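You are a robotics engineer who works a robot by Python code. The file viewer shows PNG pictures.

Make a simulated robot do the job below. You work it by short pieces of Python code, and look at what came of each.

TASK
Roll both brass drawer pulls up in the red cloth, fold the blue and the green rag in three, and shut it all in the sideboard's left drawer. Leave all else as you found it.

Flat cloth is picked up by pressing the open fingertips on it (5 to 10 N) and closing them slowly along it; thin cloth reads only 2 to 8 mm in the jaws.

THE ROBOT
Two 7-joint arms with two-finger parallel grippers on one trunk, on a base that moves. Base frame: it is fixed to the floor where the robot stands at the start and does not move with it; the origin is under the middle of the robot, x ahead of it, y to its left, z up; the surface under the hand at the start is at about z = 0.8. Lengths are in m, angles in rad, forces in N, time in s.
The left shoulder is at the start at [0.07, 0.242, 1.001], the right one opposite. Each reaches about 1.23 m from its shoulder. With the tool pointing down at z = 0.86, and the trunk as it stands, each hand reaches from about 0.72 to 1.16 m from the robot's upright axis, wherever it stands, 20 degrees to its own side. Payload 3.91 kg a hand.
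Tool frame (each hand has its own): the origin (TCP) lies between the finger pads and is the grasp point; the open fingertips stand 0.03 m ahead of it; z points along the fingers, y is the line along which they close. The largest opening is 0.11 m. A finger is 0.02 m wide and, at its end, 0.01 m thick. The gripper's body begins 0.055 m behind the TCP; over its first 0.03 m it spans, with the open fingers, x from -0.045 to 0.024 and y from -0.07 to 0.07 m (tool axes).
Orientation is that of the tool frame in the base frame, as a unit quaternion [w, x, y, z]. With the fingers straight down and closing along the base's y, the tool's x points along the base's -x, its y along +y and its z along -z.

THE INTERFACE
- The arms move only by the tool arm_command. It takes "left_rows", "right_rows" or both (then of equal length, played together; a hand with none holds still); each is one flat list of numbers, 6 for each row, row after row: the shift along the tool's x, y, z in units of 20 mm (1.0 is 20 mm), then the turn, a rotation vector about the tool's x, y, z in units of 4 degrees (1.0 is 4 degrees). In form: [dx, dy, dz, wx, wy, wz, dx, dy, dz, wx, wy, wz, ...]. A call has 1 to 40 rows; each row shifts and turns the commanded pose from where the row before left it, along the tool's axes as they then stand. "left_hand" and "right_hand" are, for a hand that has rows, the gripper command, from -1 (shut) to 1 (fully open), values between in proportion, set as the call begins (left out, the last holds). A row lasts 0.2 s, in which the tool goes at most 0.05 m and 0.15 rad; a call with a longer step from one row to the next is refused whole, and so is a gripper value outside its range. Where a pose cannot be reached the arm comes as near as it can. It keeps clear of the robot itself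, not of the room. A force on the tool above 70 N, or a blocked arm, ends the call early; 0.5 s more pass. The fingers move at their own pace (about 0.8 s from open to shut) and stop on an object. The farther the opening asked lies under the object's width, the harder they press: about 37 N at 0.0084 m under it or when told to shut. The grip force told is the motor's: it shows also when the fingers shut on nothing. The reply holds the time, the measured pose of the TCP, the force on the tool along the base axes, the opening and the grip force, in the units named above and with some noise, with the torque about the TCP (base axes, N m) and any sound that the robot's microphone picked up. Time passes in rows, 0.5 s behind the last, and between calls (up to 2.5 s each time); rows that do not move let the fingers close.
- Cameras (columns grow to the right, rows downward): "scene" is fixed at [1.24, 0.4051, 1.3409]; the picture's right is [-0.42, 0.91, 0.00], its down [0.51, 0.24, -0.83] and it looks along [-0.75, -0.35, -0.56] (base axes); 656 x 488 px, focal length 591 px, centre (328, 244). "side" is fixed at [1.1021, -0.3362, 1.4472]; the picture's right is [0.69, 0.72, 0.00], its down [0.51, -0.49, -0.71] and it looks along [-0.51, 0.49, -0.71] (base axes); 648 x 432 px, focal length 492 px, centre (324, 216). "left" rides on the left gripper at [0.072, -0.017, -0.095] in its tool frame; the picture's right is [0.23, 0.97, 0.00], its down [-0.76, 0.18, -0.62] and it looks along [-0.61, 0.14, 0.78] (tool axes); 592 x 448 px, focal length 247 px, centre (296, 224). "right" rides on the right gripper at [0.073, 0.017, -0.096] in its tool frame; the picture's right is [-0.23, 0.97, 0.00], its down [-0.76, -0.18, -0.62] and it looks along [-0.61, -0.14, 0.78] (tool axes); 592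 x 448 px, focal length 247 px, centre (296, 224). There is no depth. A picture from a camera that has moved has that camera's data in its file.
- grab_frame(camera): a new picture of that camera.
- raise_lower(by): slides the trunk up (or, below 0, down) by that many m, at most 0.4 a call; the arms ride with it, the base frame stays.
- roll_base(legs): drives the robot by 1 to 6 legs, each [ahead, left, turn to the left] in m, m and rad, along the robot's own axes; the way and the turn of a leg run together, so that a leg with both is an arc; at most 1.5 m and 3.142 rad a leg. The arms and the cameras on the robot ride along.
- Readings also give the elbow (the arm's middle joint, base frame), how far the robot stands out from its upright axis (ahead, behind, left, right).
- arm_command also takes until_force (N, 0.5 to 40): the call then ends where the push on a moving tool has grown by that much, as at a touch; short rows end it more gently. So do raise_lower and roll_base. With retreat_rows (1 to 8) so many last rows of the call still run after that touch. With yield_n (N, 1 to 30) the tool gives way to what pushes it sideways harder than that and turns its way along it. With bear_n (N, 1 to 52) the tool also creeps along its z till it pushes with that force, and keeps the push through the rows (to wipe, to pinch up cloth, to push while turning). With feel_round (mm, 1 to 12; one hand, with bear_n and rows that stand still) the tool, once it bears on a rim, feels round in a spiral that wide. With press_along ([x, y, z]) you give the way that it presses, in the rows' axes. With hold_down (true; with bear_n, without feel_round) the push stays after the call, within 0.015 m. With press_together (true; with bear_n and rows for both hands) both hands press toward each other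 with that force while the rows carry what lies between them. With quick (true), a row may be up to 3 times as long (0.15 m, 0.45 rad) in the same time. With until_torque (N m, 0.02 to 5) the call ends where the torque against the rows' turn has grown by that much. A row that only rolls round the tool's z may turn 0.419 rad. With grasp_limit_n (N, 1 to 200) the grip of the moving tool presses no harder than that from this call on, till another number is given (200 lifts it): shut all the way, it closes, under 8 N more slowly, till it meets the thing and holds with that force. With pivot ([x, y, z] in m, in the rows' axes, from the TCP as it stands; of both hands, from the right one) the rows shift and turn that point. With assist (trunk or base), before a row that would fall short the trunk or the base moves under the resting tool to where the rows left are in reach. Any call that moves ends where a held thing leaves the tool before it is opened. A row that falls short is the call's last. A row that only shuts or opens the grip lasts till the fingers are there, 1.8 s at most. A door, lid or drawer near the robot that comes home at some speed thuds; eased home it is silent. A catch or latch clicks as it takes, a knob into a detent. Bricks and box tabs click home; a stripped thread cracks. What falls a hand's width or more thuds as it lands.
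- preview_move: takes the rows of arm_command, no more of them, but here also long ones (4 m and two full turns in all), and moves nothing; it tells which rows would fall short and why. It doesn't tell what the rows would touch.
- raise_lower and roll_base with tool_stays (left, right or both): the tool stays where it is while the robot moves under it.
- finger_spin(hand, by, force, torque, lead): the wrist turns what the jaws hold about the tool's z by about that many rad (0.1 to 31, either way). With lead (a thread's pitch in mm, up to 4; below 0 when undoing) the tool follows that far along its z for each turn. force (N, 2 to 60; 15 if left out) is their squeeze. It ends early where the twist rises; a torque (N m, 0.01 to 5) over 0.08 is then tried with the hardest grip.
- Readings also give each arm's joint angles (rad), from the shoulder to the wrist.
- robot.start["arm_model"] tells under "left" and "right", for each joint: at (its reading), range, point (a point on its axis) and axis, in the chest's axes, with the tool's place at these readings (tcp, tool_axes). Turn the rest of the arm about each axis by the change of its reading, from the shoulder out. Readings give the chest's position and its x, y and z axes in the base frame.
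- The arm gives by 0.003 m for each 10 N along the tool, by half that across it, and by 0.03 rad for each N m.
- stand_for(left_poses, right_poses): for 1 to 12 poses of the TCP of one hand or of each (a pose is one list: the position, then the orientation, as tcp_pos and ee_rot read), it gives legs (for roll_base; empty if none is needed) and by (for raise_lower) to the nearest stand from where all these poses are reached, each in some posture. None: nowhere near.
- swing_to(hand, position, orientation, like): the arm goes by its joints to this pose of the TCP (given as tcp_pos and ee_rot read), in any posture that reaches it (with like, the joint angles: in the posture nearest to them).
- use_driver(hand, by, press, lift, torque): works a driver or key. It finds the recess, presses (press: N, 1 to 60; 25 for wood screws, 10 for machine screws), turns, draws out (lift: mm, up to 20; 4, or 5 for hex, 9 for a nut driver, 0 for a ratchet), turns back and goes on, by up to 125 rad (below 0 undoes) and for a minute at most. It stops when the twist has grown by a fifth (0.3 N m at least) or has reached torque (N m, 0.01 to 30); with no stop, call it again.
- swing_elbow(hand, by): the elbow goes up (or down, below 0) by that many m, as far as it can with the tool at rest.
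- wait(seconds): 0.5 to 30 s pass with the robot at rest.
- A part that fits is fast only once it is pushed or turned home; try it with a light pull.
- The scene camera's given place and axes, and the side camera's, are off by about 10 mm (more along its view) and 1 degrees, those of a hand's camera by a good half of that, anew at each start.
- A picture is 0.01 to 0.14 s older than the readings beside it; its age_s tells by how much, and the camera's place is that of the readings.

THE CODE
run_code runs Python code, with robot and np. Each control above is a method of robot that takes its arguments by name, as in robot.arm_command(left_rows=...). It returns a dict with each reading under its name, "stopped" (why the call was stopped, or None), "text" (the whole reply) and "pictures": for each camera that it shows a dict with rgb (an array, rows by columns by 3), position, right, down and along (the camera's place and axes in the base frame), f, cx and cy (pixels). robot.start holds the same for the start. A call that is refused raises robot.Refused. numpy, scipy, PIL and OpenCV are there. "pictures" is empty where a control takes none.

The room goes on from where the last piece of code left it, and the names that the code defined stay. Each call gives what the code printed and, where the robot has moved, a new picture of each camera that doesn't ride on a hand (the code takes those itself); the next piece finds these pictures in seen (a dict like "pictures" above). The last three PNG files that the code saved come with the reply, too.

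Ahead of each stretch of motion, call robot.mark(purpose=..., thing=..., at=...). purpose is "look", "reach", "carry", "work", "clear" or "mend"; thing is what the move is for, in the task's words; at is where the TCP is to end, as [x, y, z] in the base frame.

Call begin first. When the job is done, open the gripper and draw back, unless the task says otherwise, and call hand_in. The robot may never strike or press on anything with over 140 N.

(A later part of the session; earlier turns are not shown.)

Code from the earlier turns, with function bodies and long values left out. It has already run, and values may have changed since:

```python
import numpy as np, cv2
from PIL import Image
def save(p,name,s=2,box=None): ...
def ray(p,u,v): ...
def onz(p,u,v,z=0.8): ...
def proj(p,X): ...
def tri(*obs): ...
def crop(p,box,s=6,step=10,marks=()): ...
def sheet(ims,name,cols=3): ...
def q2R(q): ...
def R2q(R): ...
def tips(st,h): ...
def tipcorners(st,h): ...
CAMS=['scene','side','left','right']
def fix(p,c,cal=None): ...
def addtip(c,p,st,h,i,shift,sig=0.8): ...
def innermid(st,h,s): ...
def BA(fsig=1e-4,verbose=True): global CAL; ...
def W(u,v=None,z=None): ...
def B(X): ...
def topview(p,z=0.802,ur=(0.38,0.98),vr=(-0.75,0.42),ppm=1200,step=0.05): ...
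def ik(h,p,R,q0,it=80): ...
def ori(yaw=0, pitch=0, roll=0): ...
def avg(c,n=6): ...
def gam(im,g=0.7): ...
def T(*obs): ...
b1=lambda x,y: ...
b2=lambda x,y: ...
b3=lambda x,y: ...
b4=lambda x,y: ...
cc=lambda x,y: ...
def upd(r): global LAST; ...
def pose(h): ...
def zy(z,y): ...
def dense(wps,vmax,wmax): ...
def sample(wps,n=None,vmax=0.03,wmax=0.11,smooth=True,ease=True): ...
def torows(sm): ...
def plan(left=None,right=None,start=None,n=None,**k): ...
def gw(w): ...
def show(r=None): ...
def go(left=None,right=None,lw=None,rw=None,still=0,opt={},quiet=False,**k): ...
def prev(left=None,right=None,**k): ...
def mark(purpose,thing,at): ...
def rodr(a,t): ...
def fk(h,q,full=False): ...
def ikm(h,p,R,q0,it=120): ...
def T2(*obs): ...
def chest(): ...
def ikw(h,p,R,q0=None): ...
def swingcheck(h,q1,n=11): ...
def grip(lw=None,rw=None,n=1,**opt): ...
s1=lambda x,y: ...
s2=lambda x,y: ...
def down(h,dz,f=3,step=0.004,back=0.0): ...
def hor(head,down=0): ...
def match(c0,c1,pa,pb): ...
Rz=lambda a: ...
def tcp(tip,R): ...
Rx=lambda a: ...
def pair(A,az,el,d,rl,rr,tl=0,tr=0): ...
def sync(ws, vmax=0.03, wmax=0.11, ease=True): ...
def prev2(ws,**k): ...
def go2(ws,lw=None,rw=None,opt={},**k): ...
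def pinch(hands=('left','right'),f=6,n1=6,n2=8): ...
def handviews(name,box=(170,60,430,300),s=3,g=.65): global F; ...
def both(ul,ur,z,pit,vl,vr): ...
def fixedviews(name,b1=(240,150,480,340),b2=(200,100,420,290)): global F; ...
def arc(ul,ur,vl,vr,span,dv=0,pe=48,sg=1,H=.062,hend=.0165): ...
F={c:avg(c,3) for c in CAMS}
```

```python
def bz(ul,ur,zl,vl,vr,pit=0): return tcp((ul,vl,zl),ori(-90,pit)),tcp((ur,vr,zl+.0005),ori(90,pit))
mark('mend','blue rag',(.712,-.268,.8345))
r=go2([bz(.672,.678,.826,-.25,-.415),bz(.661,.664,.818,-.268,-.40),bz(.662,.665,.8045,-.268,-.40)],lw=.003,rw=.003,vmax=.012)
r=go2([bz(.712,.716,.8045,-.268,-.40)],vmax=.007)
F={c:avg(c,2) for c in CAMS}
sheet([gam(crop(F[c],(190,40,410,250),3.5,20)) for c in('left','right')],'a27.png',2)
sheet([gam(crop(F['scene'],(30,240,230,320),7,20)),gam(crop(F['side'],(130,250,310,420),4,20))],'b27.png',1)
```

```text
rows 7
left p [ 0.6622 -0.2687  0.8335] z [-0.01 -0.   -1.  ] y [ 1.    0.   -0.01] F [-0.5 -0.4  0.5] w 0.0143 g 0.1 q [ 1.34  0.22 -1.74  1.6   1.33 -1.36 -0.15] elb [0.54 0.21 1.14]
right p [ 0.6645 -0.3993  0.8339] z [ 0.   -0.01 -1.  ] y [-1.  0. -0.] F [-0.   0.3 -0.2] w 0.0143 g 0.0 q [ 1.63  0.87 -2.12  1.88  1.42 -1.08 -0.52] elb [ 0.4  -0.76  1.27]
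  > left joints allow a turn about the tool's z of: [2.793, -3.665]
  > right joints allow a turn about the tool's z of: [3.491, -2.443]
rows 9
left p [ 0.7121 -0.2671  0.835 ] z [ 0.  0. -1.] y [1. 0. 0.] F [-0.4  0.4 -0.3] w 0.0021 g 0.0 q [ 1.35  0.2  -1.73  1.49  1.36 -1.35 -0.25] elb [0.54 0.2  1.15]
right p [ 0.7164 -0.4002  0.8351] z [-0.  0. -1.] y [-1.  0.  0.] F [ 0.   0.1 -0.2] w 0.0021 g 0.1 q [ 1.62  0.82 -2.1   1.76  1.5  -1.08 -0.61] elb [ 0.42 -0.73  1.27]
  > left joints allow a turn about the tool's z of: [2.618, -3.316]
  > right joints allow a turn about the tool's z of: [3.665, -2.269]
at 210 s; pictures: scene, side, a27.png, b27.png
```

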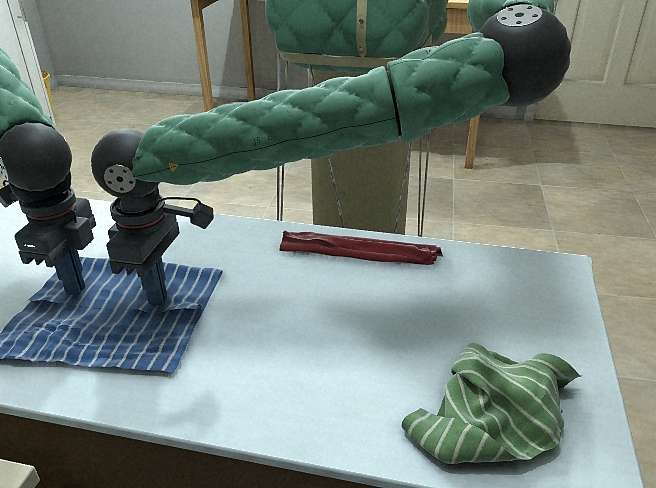

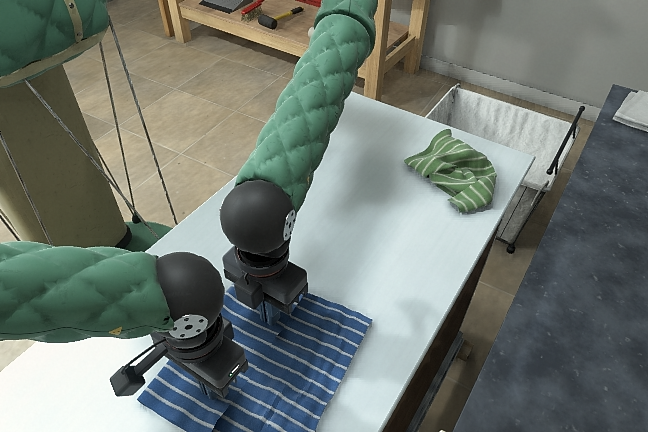

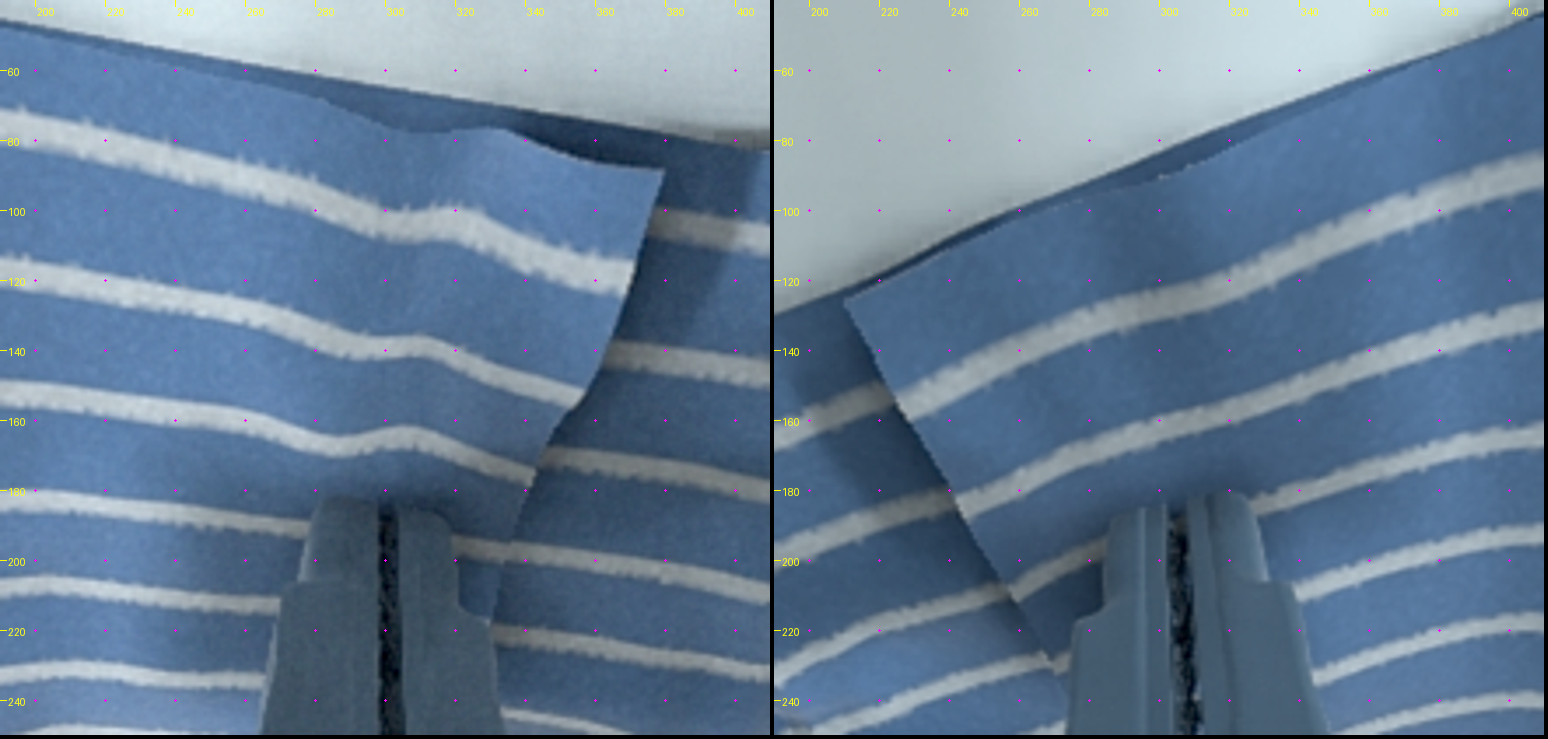

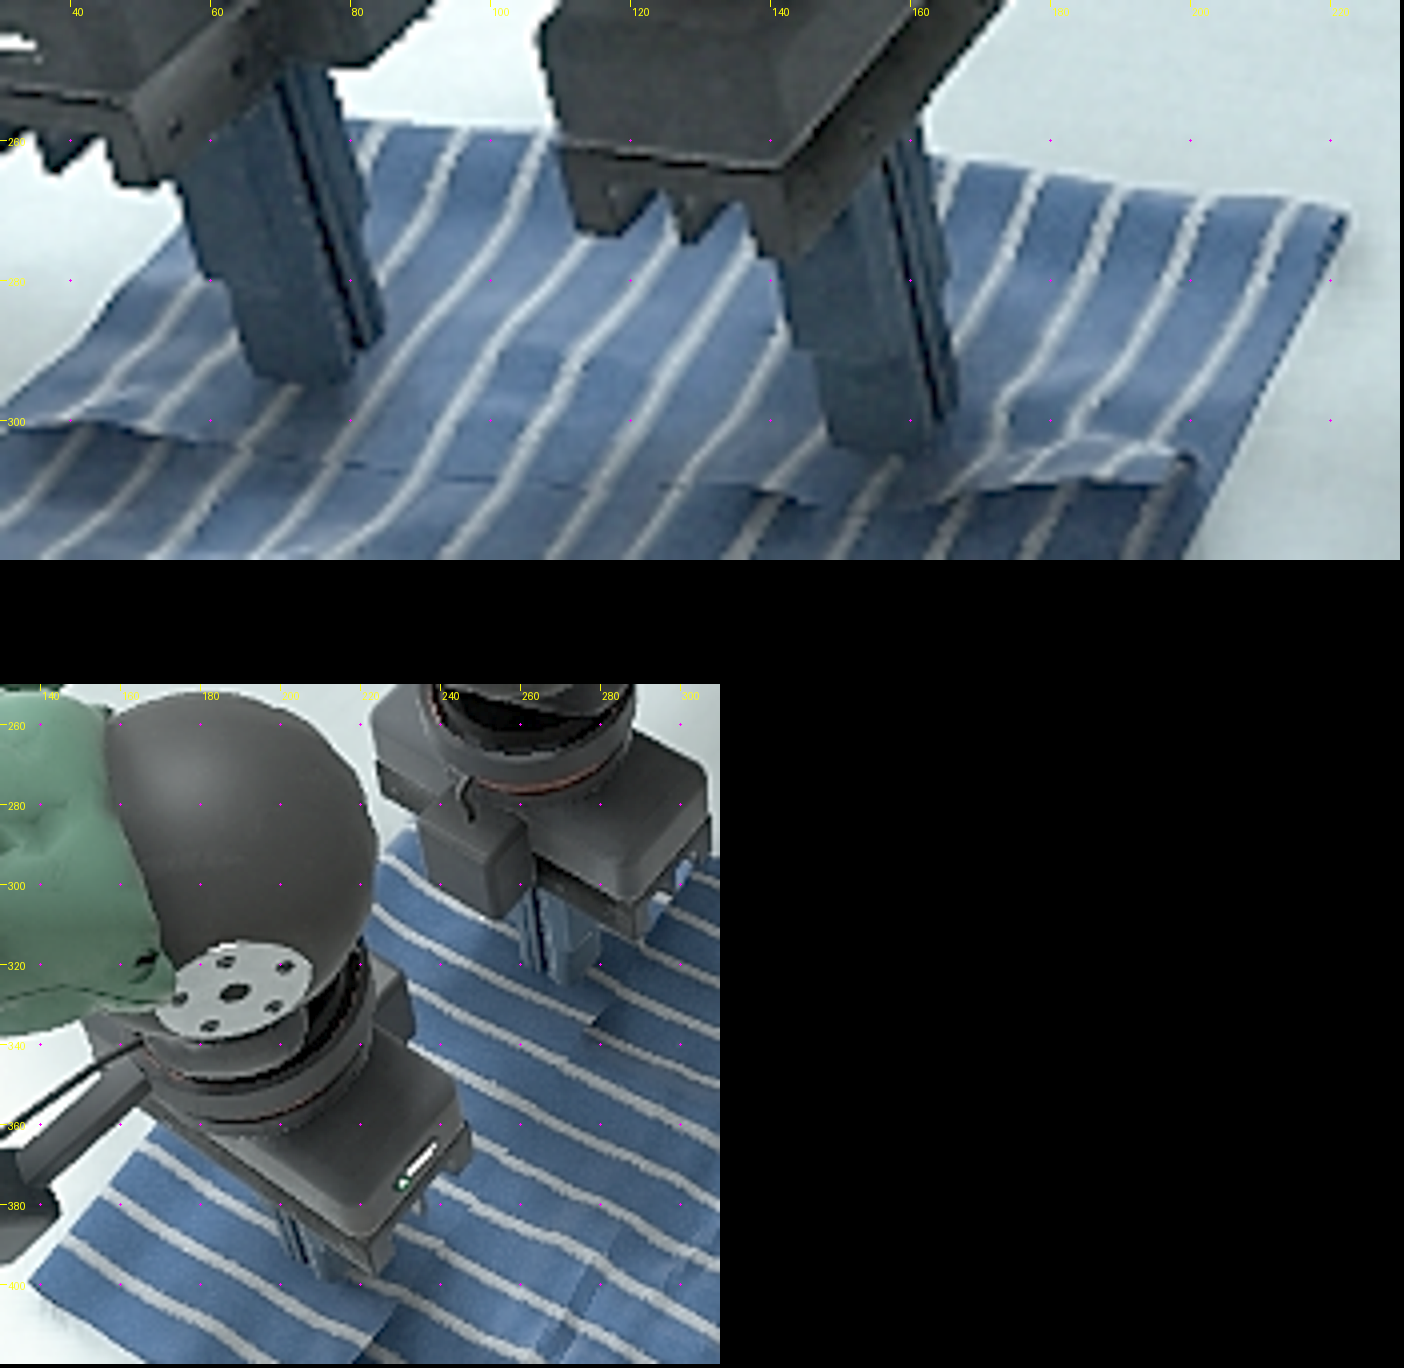

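```python
def by(pl,pr,z,pit=0,yaw=0): return tcp((*pl,z),Rz(yaw)@ori(-90,pit)),tcp((*pr,z),Rz(yaw)@ori(90,pit))
mark('reach','blue rag',(.815,-.21,.831))
r=go2([by((.722,-.265),(.727,-.401),.82)],vmax=.01)
r=go2([by((.775,-.228),(.79,-.418),.835,0,4),by((.815,-.209),(.84,-.427),.815,0,6)],lw=.04,rw=.04,vmax=.02)
F={c:avg(c,2) for c in CAMS}
sheet([topview(F[c],z=.804,ur=(.60,.90),vr=(-.52,-.16),ppm=2100,step=.02) for c in CAMS],'b28.png',2)
```

```text
rows 3
left p [ 0.7217 -0.2655  0.8506] z [ 0.   -0.01 -1.  ] y [ 1.   -0.01  0.  ] F [-0.4  0.3  0.1] w 0.0021 g 0.1 q [ 1.36  0.21 -1.71  1.48  1.37 -1.36 -0.27] elb [0.54 0.2  1.16]
right p [ 0.7272 -0.4013  0.8507] z [-0.  0. -1.] y [-1.  0.  0.] F [ 0.5  0.3 -0.4] w 0.0021 g 0.1 q [ 1.63  0.82 -2.08  1.74  1.52 -1.1  -0.64] elb [ 0.42 -0.73  1.28]
  > left joints allow a turn about the tool's z of: [2.618, -3.316]
  > right joints allow a turn about the tool's z of: [3.665, -2.269]
rows 7
left p [ 0.8155 -0.2085  0.8451] z [-0.  0. -1.] y [ 0.99  0.11 -0.  ] F [-0.1 -0.1  0.4] w 0.0399 g 0.0 q [ 1.36  0.22 -1.69  1.29  1.41 -1.35 -0.38] elb [0.54 0.21 1.16]
right p [ 0.8404 -0.4264  0.8452] z [ 0. -0. -1.] y [-0.99 -0.1  -0.  ] F [ 0.   0.  -0.3] w 0.0399 g 0.1 q [ 1.59  0.7  -2.04  1.43  1.64 -1.11 -0.96] elb [ 0.46 -0.69  1.26]
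  > left joints allow a turn about the tool's z of: [2.443, -3.491]
  > right joints allow a turn about the tool's z of: [4.014, -1.92]
at 213 s; pictures: scene, side, b28.png
```

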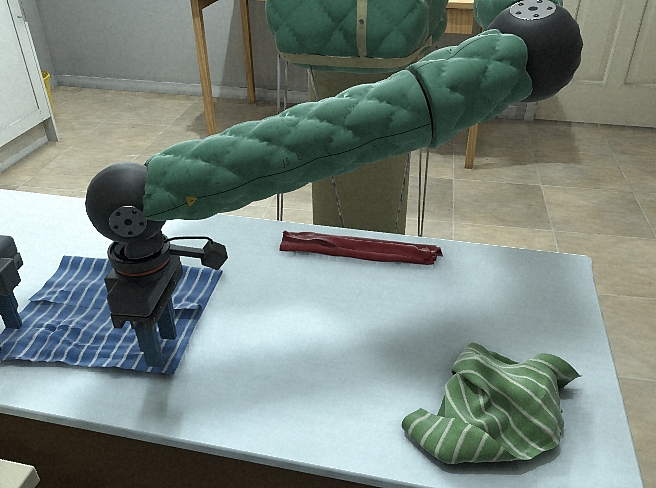

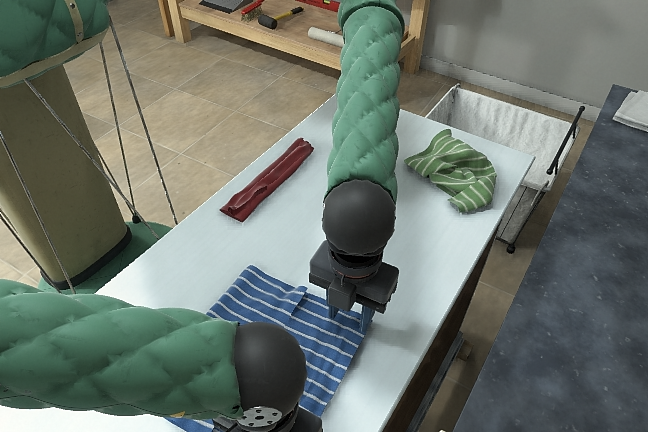

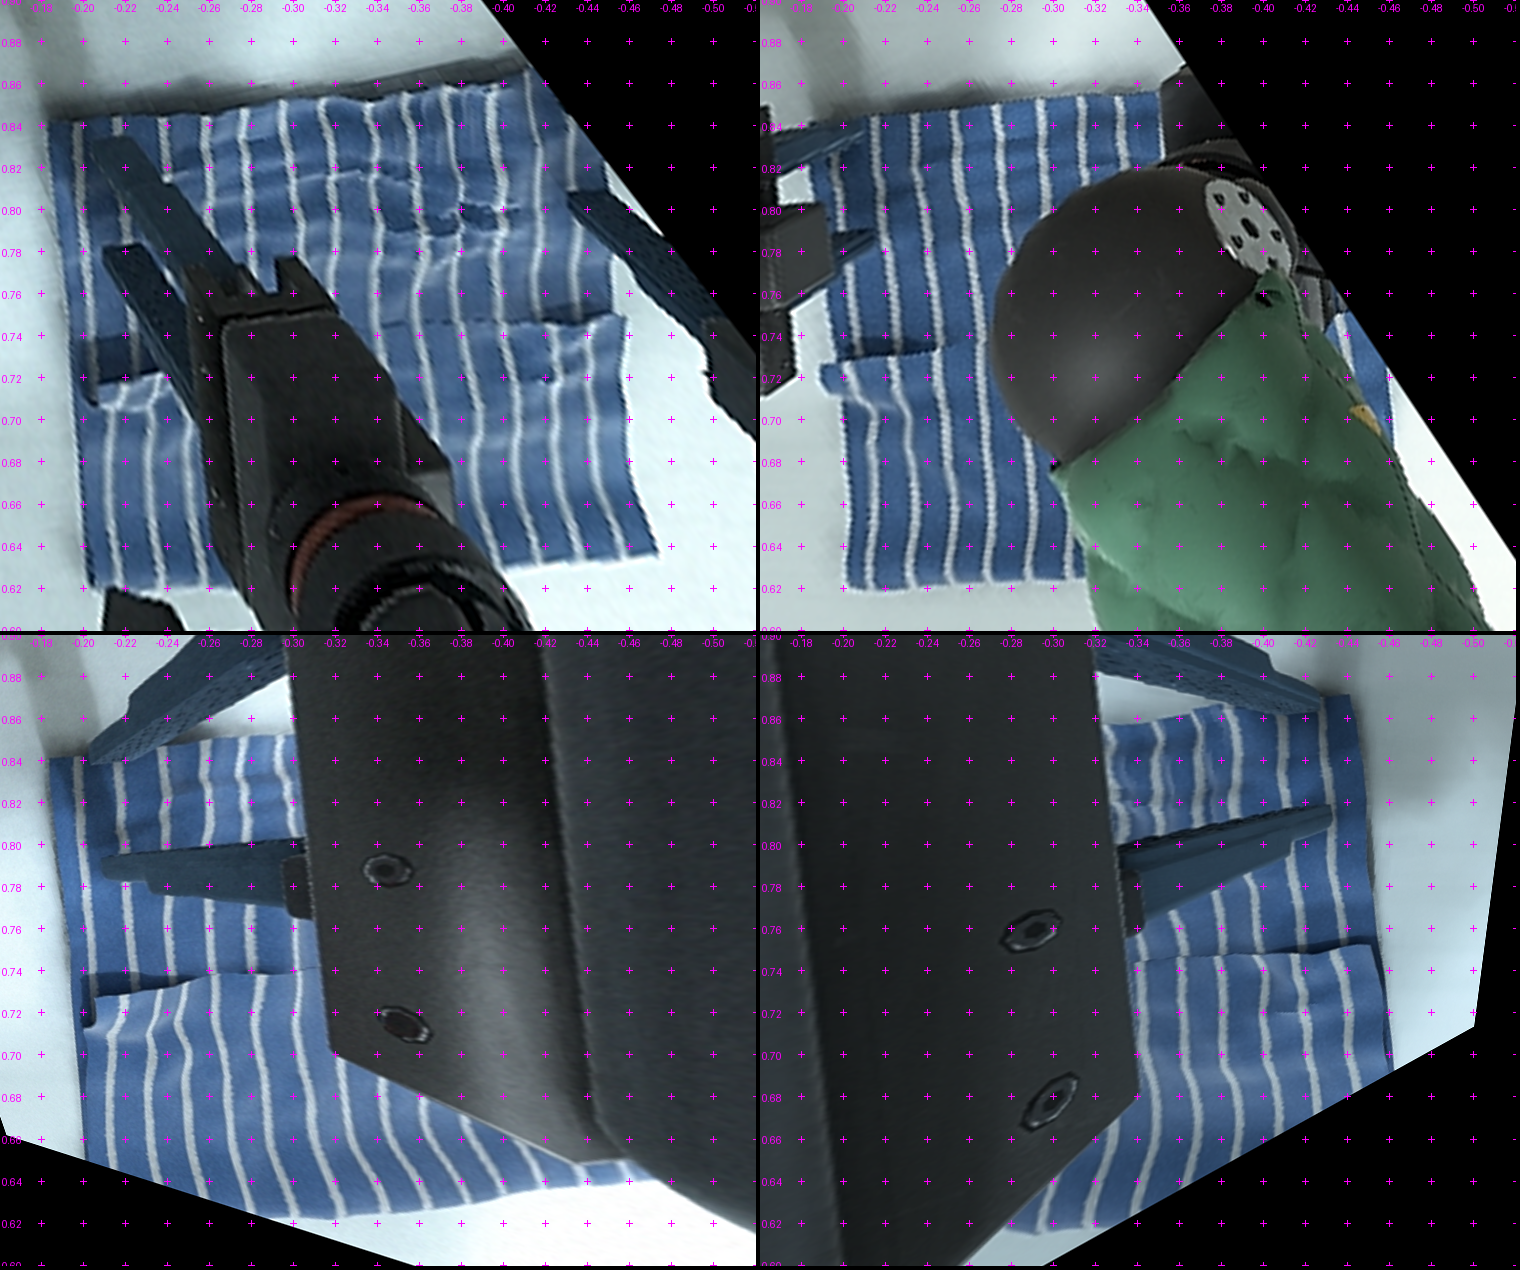

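```python
def pinch2(hands=('left','right'),f=8):
    z=lambda n:{h+'_rows':[0.]*6*n for h in hands}
    r=upd(robot.arm_command(**z(4),bear_n=f))
    r=upd(robot.arm_command(**z(8),**{h+'_hand':-1 for h in hands},bear_n=f,grasp_limit_n=13));show(r)
r=go2([by((.8155,-.2085),(.8405,-.4255),.8035,0,6)],vmax=.008)
pinch2()
handviews('h10.png',(220,110,380,260),4.5)
sheet([topview(F[c],z=.804,ur=(.60,.90),vr=(-.52,-.16),ppm=2100,step=.02) for c in ('scene','side')],'b29.png',2)
```

```text
rows 2
left p [ 0.815  -0.209   0.8327] z [-0.  0. -1.] y [ 0.99  0.11 -0.  ] F [-0.3  0.7 -0.3] w 0.0399 g 0.0 q [ 1.35  0.22 -1.69  1.27  1.4  -1.34 -0.38] elb [0.54 0.2  1.15]
right p [ 0.8403 -0.4257  0.8337] z [ 0.01 -0.   -1.  ] y [-0.99 -0.1  -0.01] F [-0.   0.4 -0.1] w 0.0399 g 0.0 q [ 1.57  0.7  -2.04  1.42  1.64 -1.1  -0.96] elb [ 0.46 -0.68  1.25]
  > left joints allow a turn about the tool's z of: [2.443, -3.491]
  > right joints allow a turn about the tool's z of: [4.014, -1.92]
left p [ 0.8157 -0.209   0.8307] z [-0.  0. -1.] y [ 0.99  0.11 -0.  ] F [-1.3  1.9  9.3] w 0.0021 g 15.5 q [ 1.34  0.21 -1.69  1.26  1.4  -1.35 -0.39] elb [0.54 0.2  1.15]
right p [ 0.8406 -0.4257  0.8317] z [-0.  0. -1.] y [-0.99 -0.11  0.  ] F [ 0.5 -0.7  8.9] w 0.0021 g 15.6 q [ 1.56  0.7  -2.03  1.4   1.64 -1.11 -0.98] elb [ 0.46 -0.68  1.25]
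  > left joints allow a turn about the tool's z of: [2.443, -3.491]
  > right joints allow a turn about the tool's z of: [4.014, -1.92]
at 219 s; pictures: scene, side, h10.png, b29.png
```

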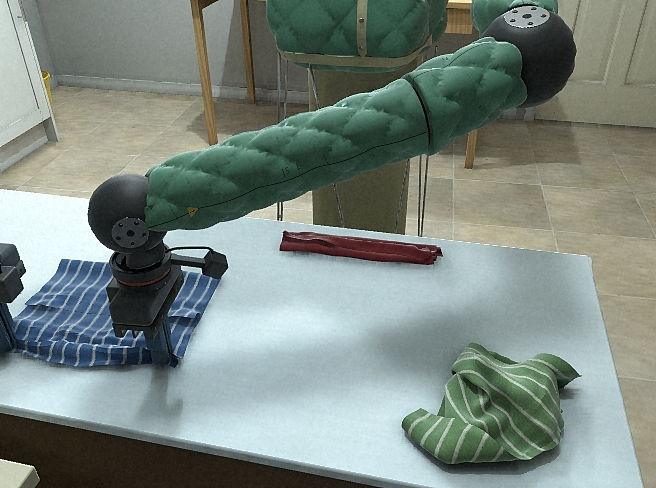

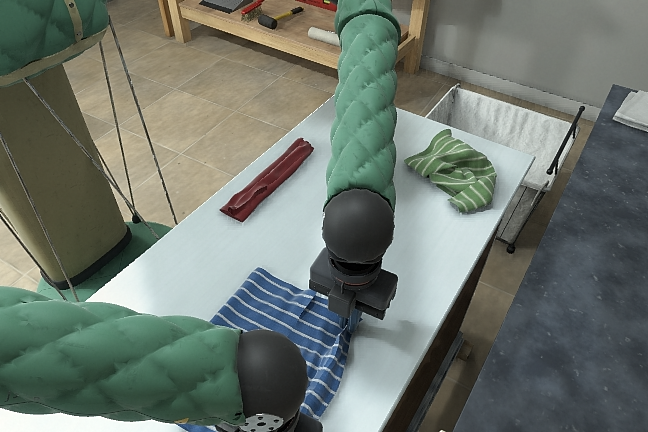

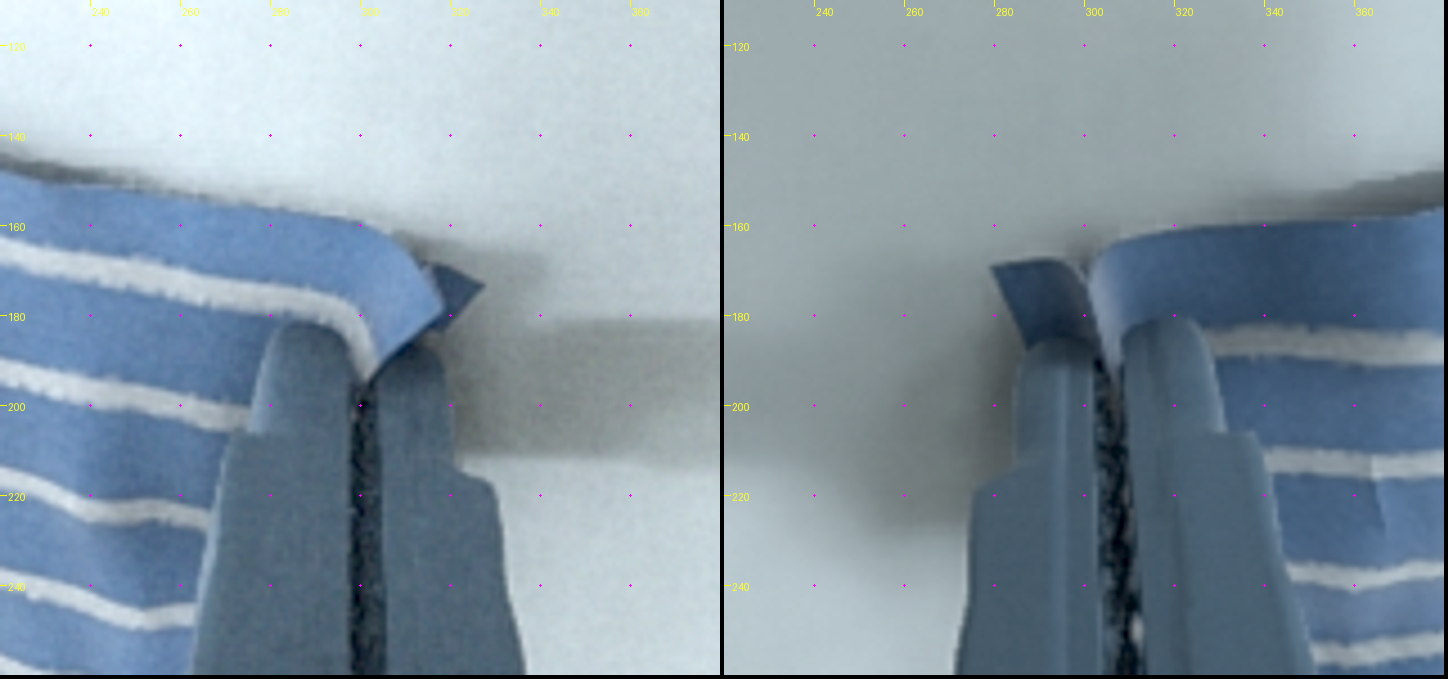

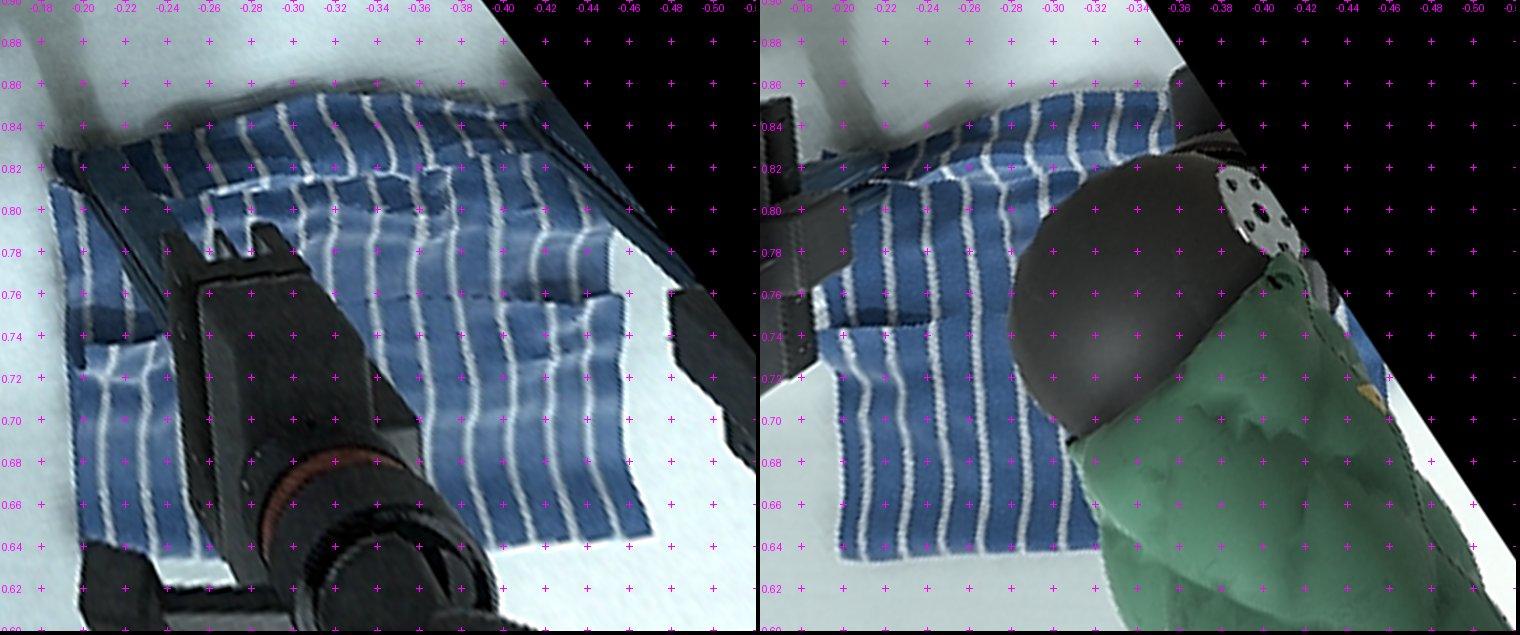

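```python
def arc2(l0,r0,l1,r1,pe,yaw0=0,yaw1=0,H=.058,hend=.018):
    pts=[(.05,.014,.04),(.24,.72*H,.2),(.54,H,.5),(.84,.72*H,.82),(.97,hend+.008,.97),(1,hend,1)]
    l0,r0,l1,r1=map(np.array,(l0,r0,l1,r1))
    return [by(l0+(l1-l0)*a,r0+(r1-r0)*a,.8+h,pe*k,yaw0+(yaw1-yaw0)*a) for a,h,k in pts]
ws=arc2((.8157,-.209),(.8406,-.4257),(.697,-.219),(.705,-.4365),48,6,3)
prev2(ws,vmax=.014,wmax=.09)
mark('work','blue rag',(.675,-.22,.838))
r=go2(ws,vmax=.014,wmax=.09)
F={c:avg(c,1) for c in CAMS}
sheet([topview(F[c],z=.806,ur=(.60,.82),vr=(-.52,-.16),ppm=2100,step=.02) for c in CAMS],'b30.png',2)
```

```text
16 rows; tip distance [0.218 0.218] every row is in reach
rows 16
left p [ 0.6738 -0.22    0.8345] z [ 0.74  0.04 -0.67] y [0.67 0.03 0.74] F [-0.5  0.4 -0.1] w 0.0021 g 15.8 q [ 1.37  0.28 -1.96  1.86  0.4  -1.45  0.36] elb [0.54 0.24 1.15]
right p [ 0.6825 -0.438   0.8347] z [ 0.74  0.04 -0.67] y [-0.67 -0.04 -0.74] F [ 1.1  0.8 -1.5] w 0.0021 g 15.7 q [ 1.38  1.08 -1.99  2.07  0.19 -0.9   0.05] elb [ 0.31 -0.82  1.2 ]
  > left joints allow a turn about the tool's z of: [3.84, -3.84]
  > right joints allow a turn about the tool's z of: [4.887, -3.491]
at 223 s; pictures: scene, side, b30.png
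```

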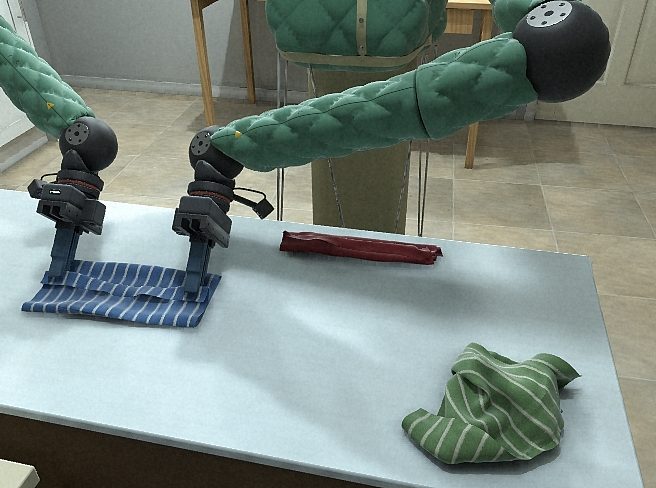

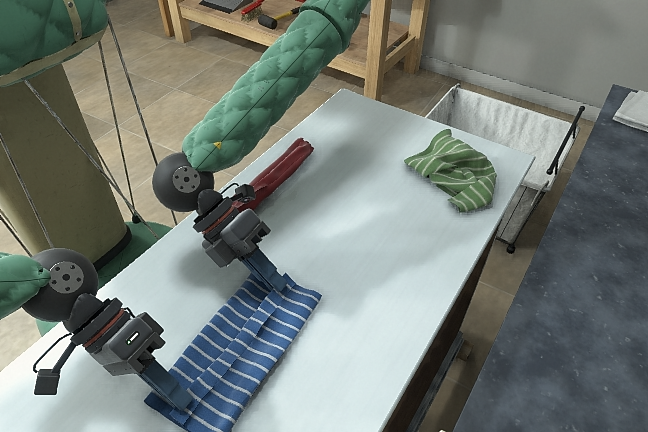

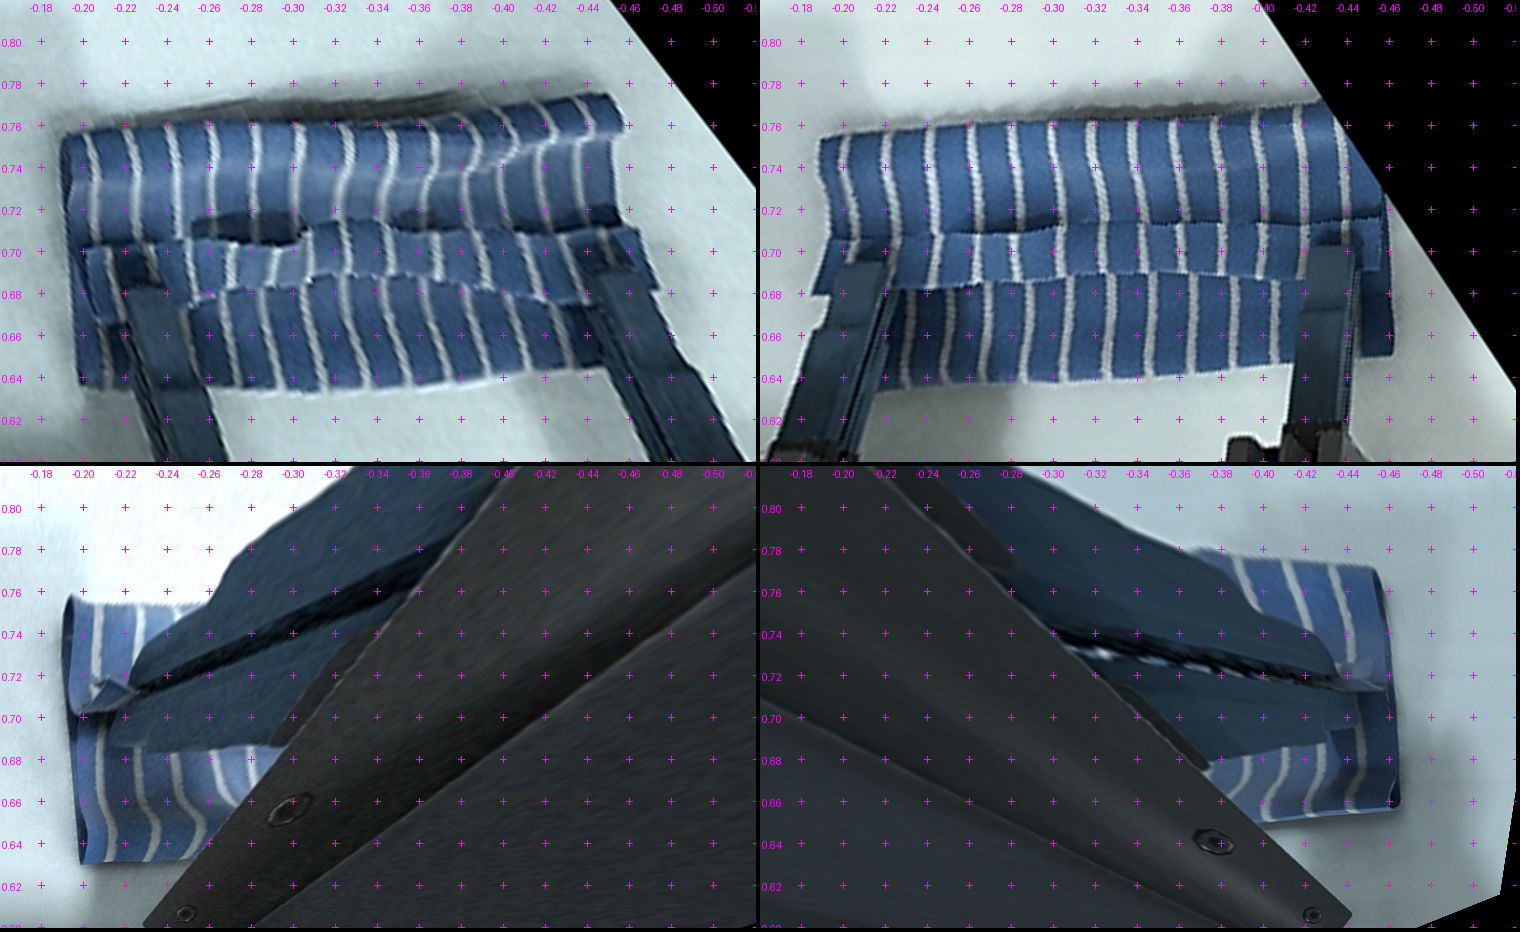

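```python
r=go2([by((.690,-.2195),(.699,-.437),.817,48,3)],vmax=.004)
r=go2([by((.688,-.2195),(.697,-.437),.8195,48,3)],lw=.02,rw=.02,vmax=.003)
mark('work','blue rag',(.67,-.265,.836))
r=go2([by((.668,-.221),(.677,-.438),.832,42,3),by((.685,-.24),(.695,-.42),.85,20,3),by((.725,-.262),(.733,-.397),.838,0,3)],vmax=.018,wmax=.12)
F={c:avg(c,2) for c in CAMS}
sheet([topview(F[c],z=.808,ur=(.60,.82),vr=(-.52,-.16),ppm=2100,step=.02) for c in CAMS],'b31.png',2)
gam(crop(F['scene'],(10,240,240,340),6,20)).save('a31.png')
```

```text
rows 2
left p [ 0.6679 -0.2199  0.8367] z [ 0.75  0.03 -0.66] y [0.66 0.04 0.75] F [-0.4  0.3 -0.1] w 0.0021 g 14.9 q [ 1.37  0.28 -1.96  1.88  0.39 -1.45  0.38] elb [0.54 0.24 1.15]
right p [ 0.6766 -0.4383  0.8362] z [ 0.74  0.03 -0.67] y [-0.67 -0.04 -0.74] F [ 1.   1.1 -1.4] w 0.0021 g 16.0 q [ 1.38  1.08 -1.99  2.08  0.19 -0.92  0.05] elb [ 0.3  -0.82  1.2 ]
  > left joints allow a turn about the tool's z of: [4.014, -3.84]
  > right joints allow a turn about the tool's z of: [4.887, -3.491]
rows 2
left p [ 0.6655 -0.2209  0.8403] z [ 0.74  0.04 -0.67] y [0.67 0.03 0.74] F [-0.4  0.6  0. ] w 0.0203 g 0.1 q [ 1.38  0.28 -1.96  1.88  0.41 -1.46  0.37] elb [0.54 0.24 1.16]
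right p [ 0.6743 -0.4381  0.8397] z [ 0.75  0.04 -0.67] y [-0.66 -0.03 -0.75] F [ 1.1  0.8 -1.1] w 0.0203 g 0.1 q [ 1.38  1.09 -1.99  2.09  0.18 -0.91  0.06] elb [ 0.3  -0.83  1.2 ]
  > left joints allow a turn about the tool's z of: [4.014, -3.84]
  > right joints allow a turn about the tool's z of: [4.887, -3.491]
rows 9
left p [ 0.724  -0.2613  0.8677] z [ 0.   -0.01 -1.  ] y [1.   0.06 0.  ] F [-0.6  0.2  0. ] w 0.0203 g 0.1 q [ 1.37  0.22 -1.68  1.5   1.37 -1.39 -0.22] elb [0.54 0.21 1.16]
right p [ 0.7326 -0.397   0.8684] z [-0.  0. -1.] y [-1.   -0.06  0.  ] F [-0.   0.3 -0.3] w 0.0203 g 0.1 q [ 1.64  0.82 -2.05  1.74  1.53 -1.13 -0.7 ] elb [ 0.42 -0.73  1.28]
  > left joints allow a turn about the tool's z of: [2.618, -3.316]
  > right joints allow a turn about the tool's z of: [3.665, -2.269]
at 227 s; pictures: scene, side, b31.png, a31.png
```

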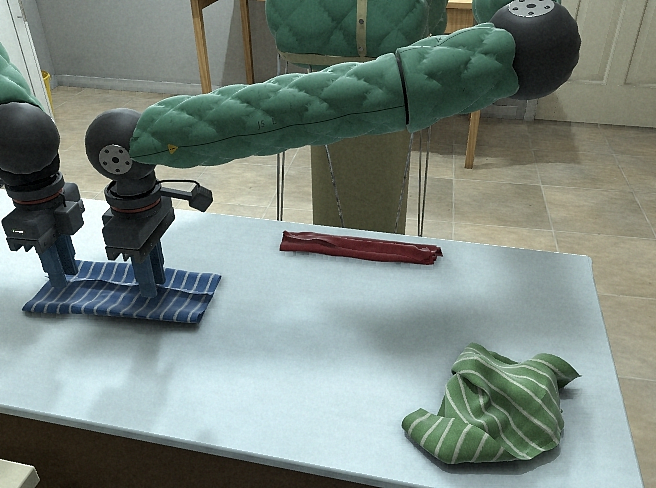

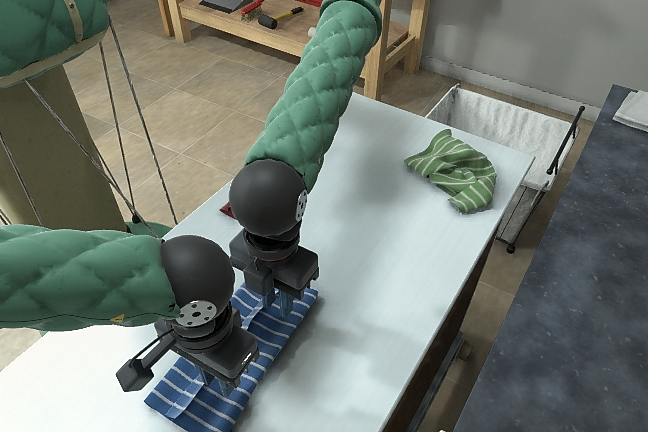

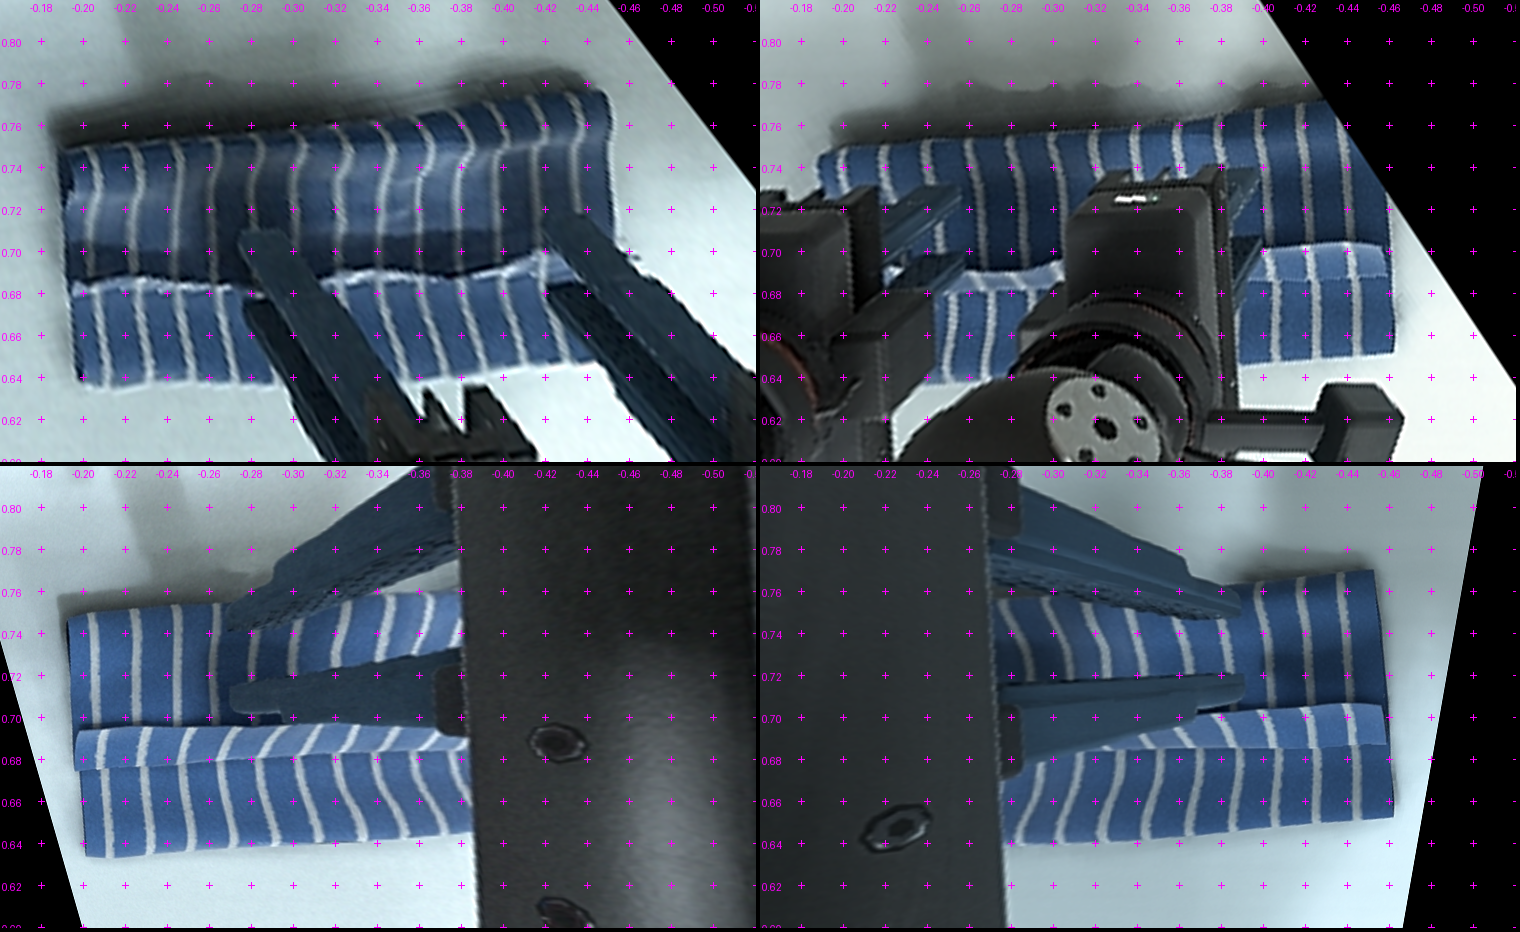

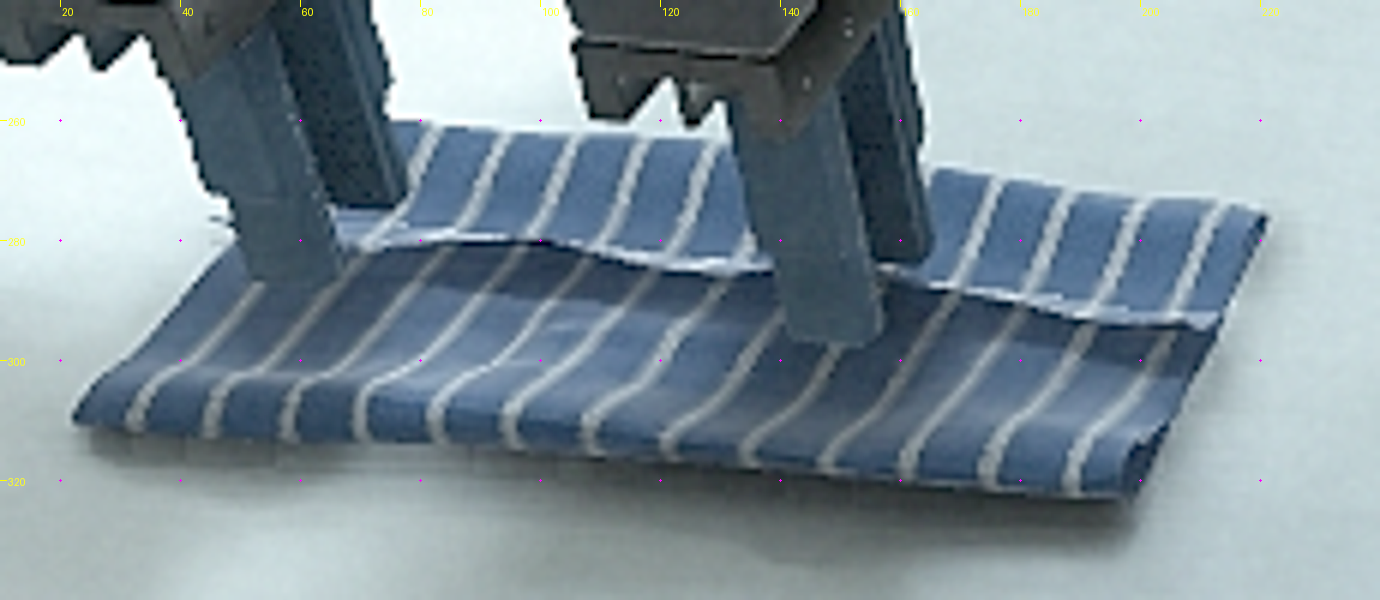

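```python
import inspect
print(pose('left'), pose('right'))
fixedviews('c2_001.png', None, None) if False else None
```

```text
(array([ 0.724 , -0.2613,  0.8677]), array([[-0.0574,  0.9984,  0.0008],
       [ 0.9983,  0.0574, -0.0072],
       [-0.0072,  0.0004, -1.    ]])) (array([ 0.7326, -0.397 ,  0.8684]), array([[ 0.0586, -0.9983, -0.0013],
       [-0.9983, -0.0586,  0.0015],
       [-0.0016,  0.0012, -1.    ]]))
at 227 s; pictures: none, as the robot has not moved
```

```python
F={c:avg(c,2) for c in CAMS}
sheet([Image.fromarray(F[c]['rgb']) for c in CAMS],'c2_001.png',2)
sheet([topview(F['scene'],0.803,(0.42,0.98),(-0.6,0.42),1200),topview(F['side'],0.803,(0.42,0.98),(-0.6,0.42),1200)],'c2_002.png',1)
```

```text
at 227 s; pictures: c2_001.png, c2_002.png
```

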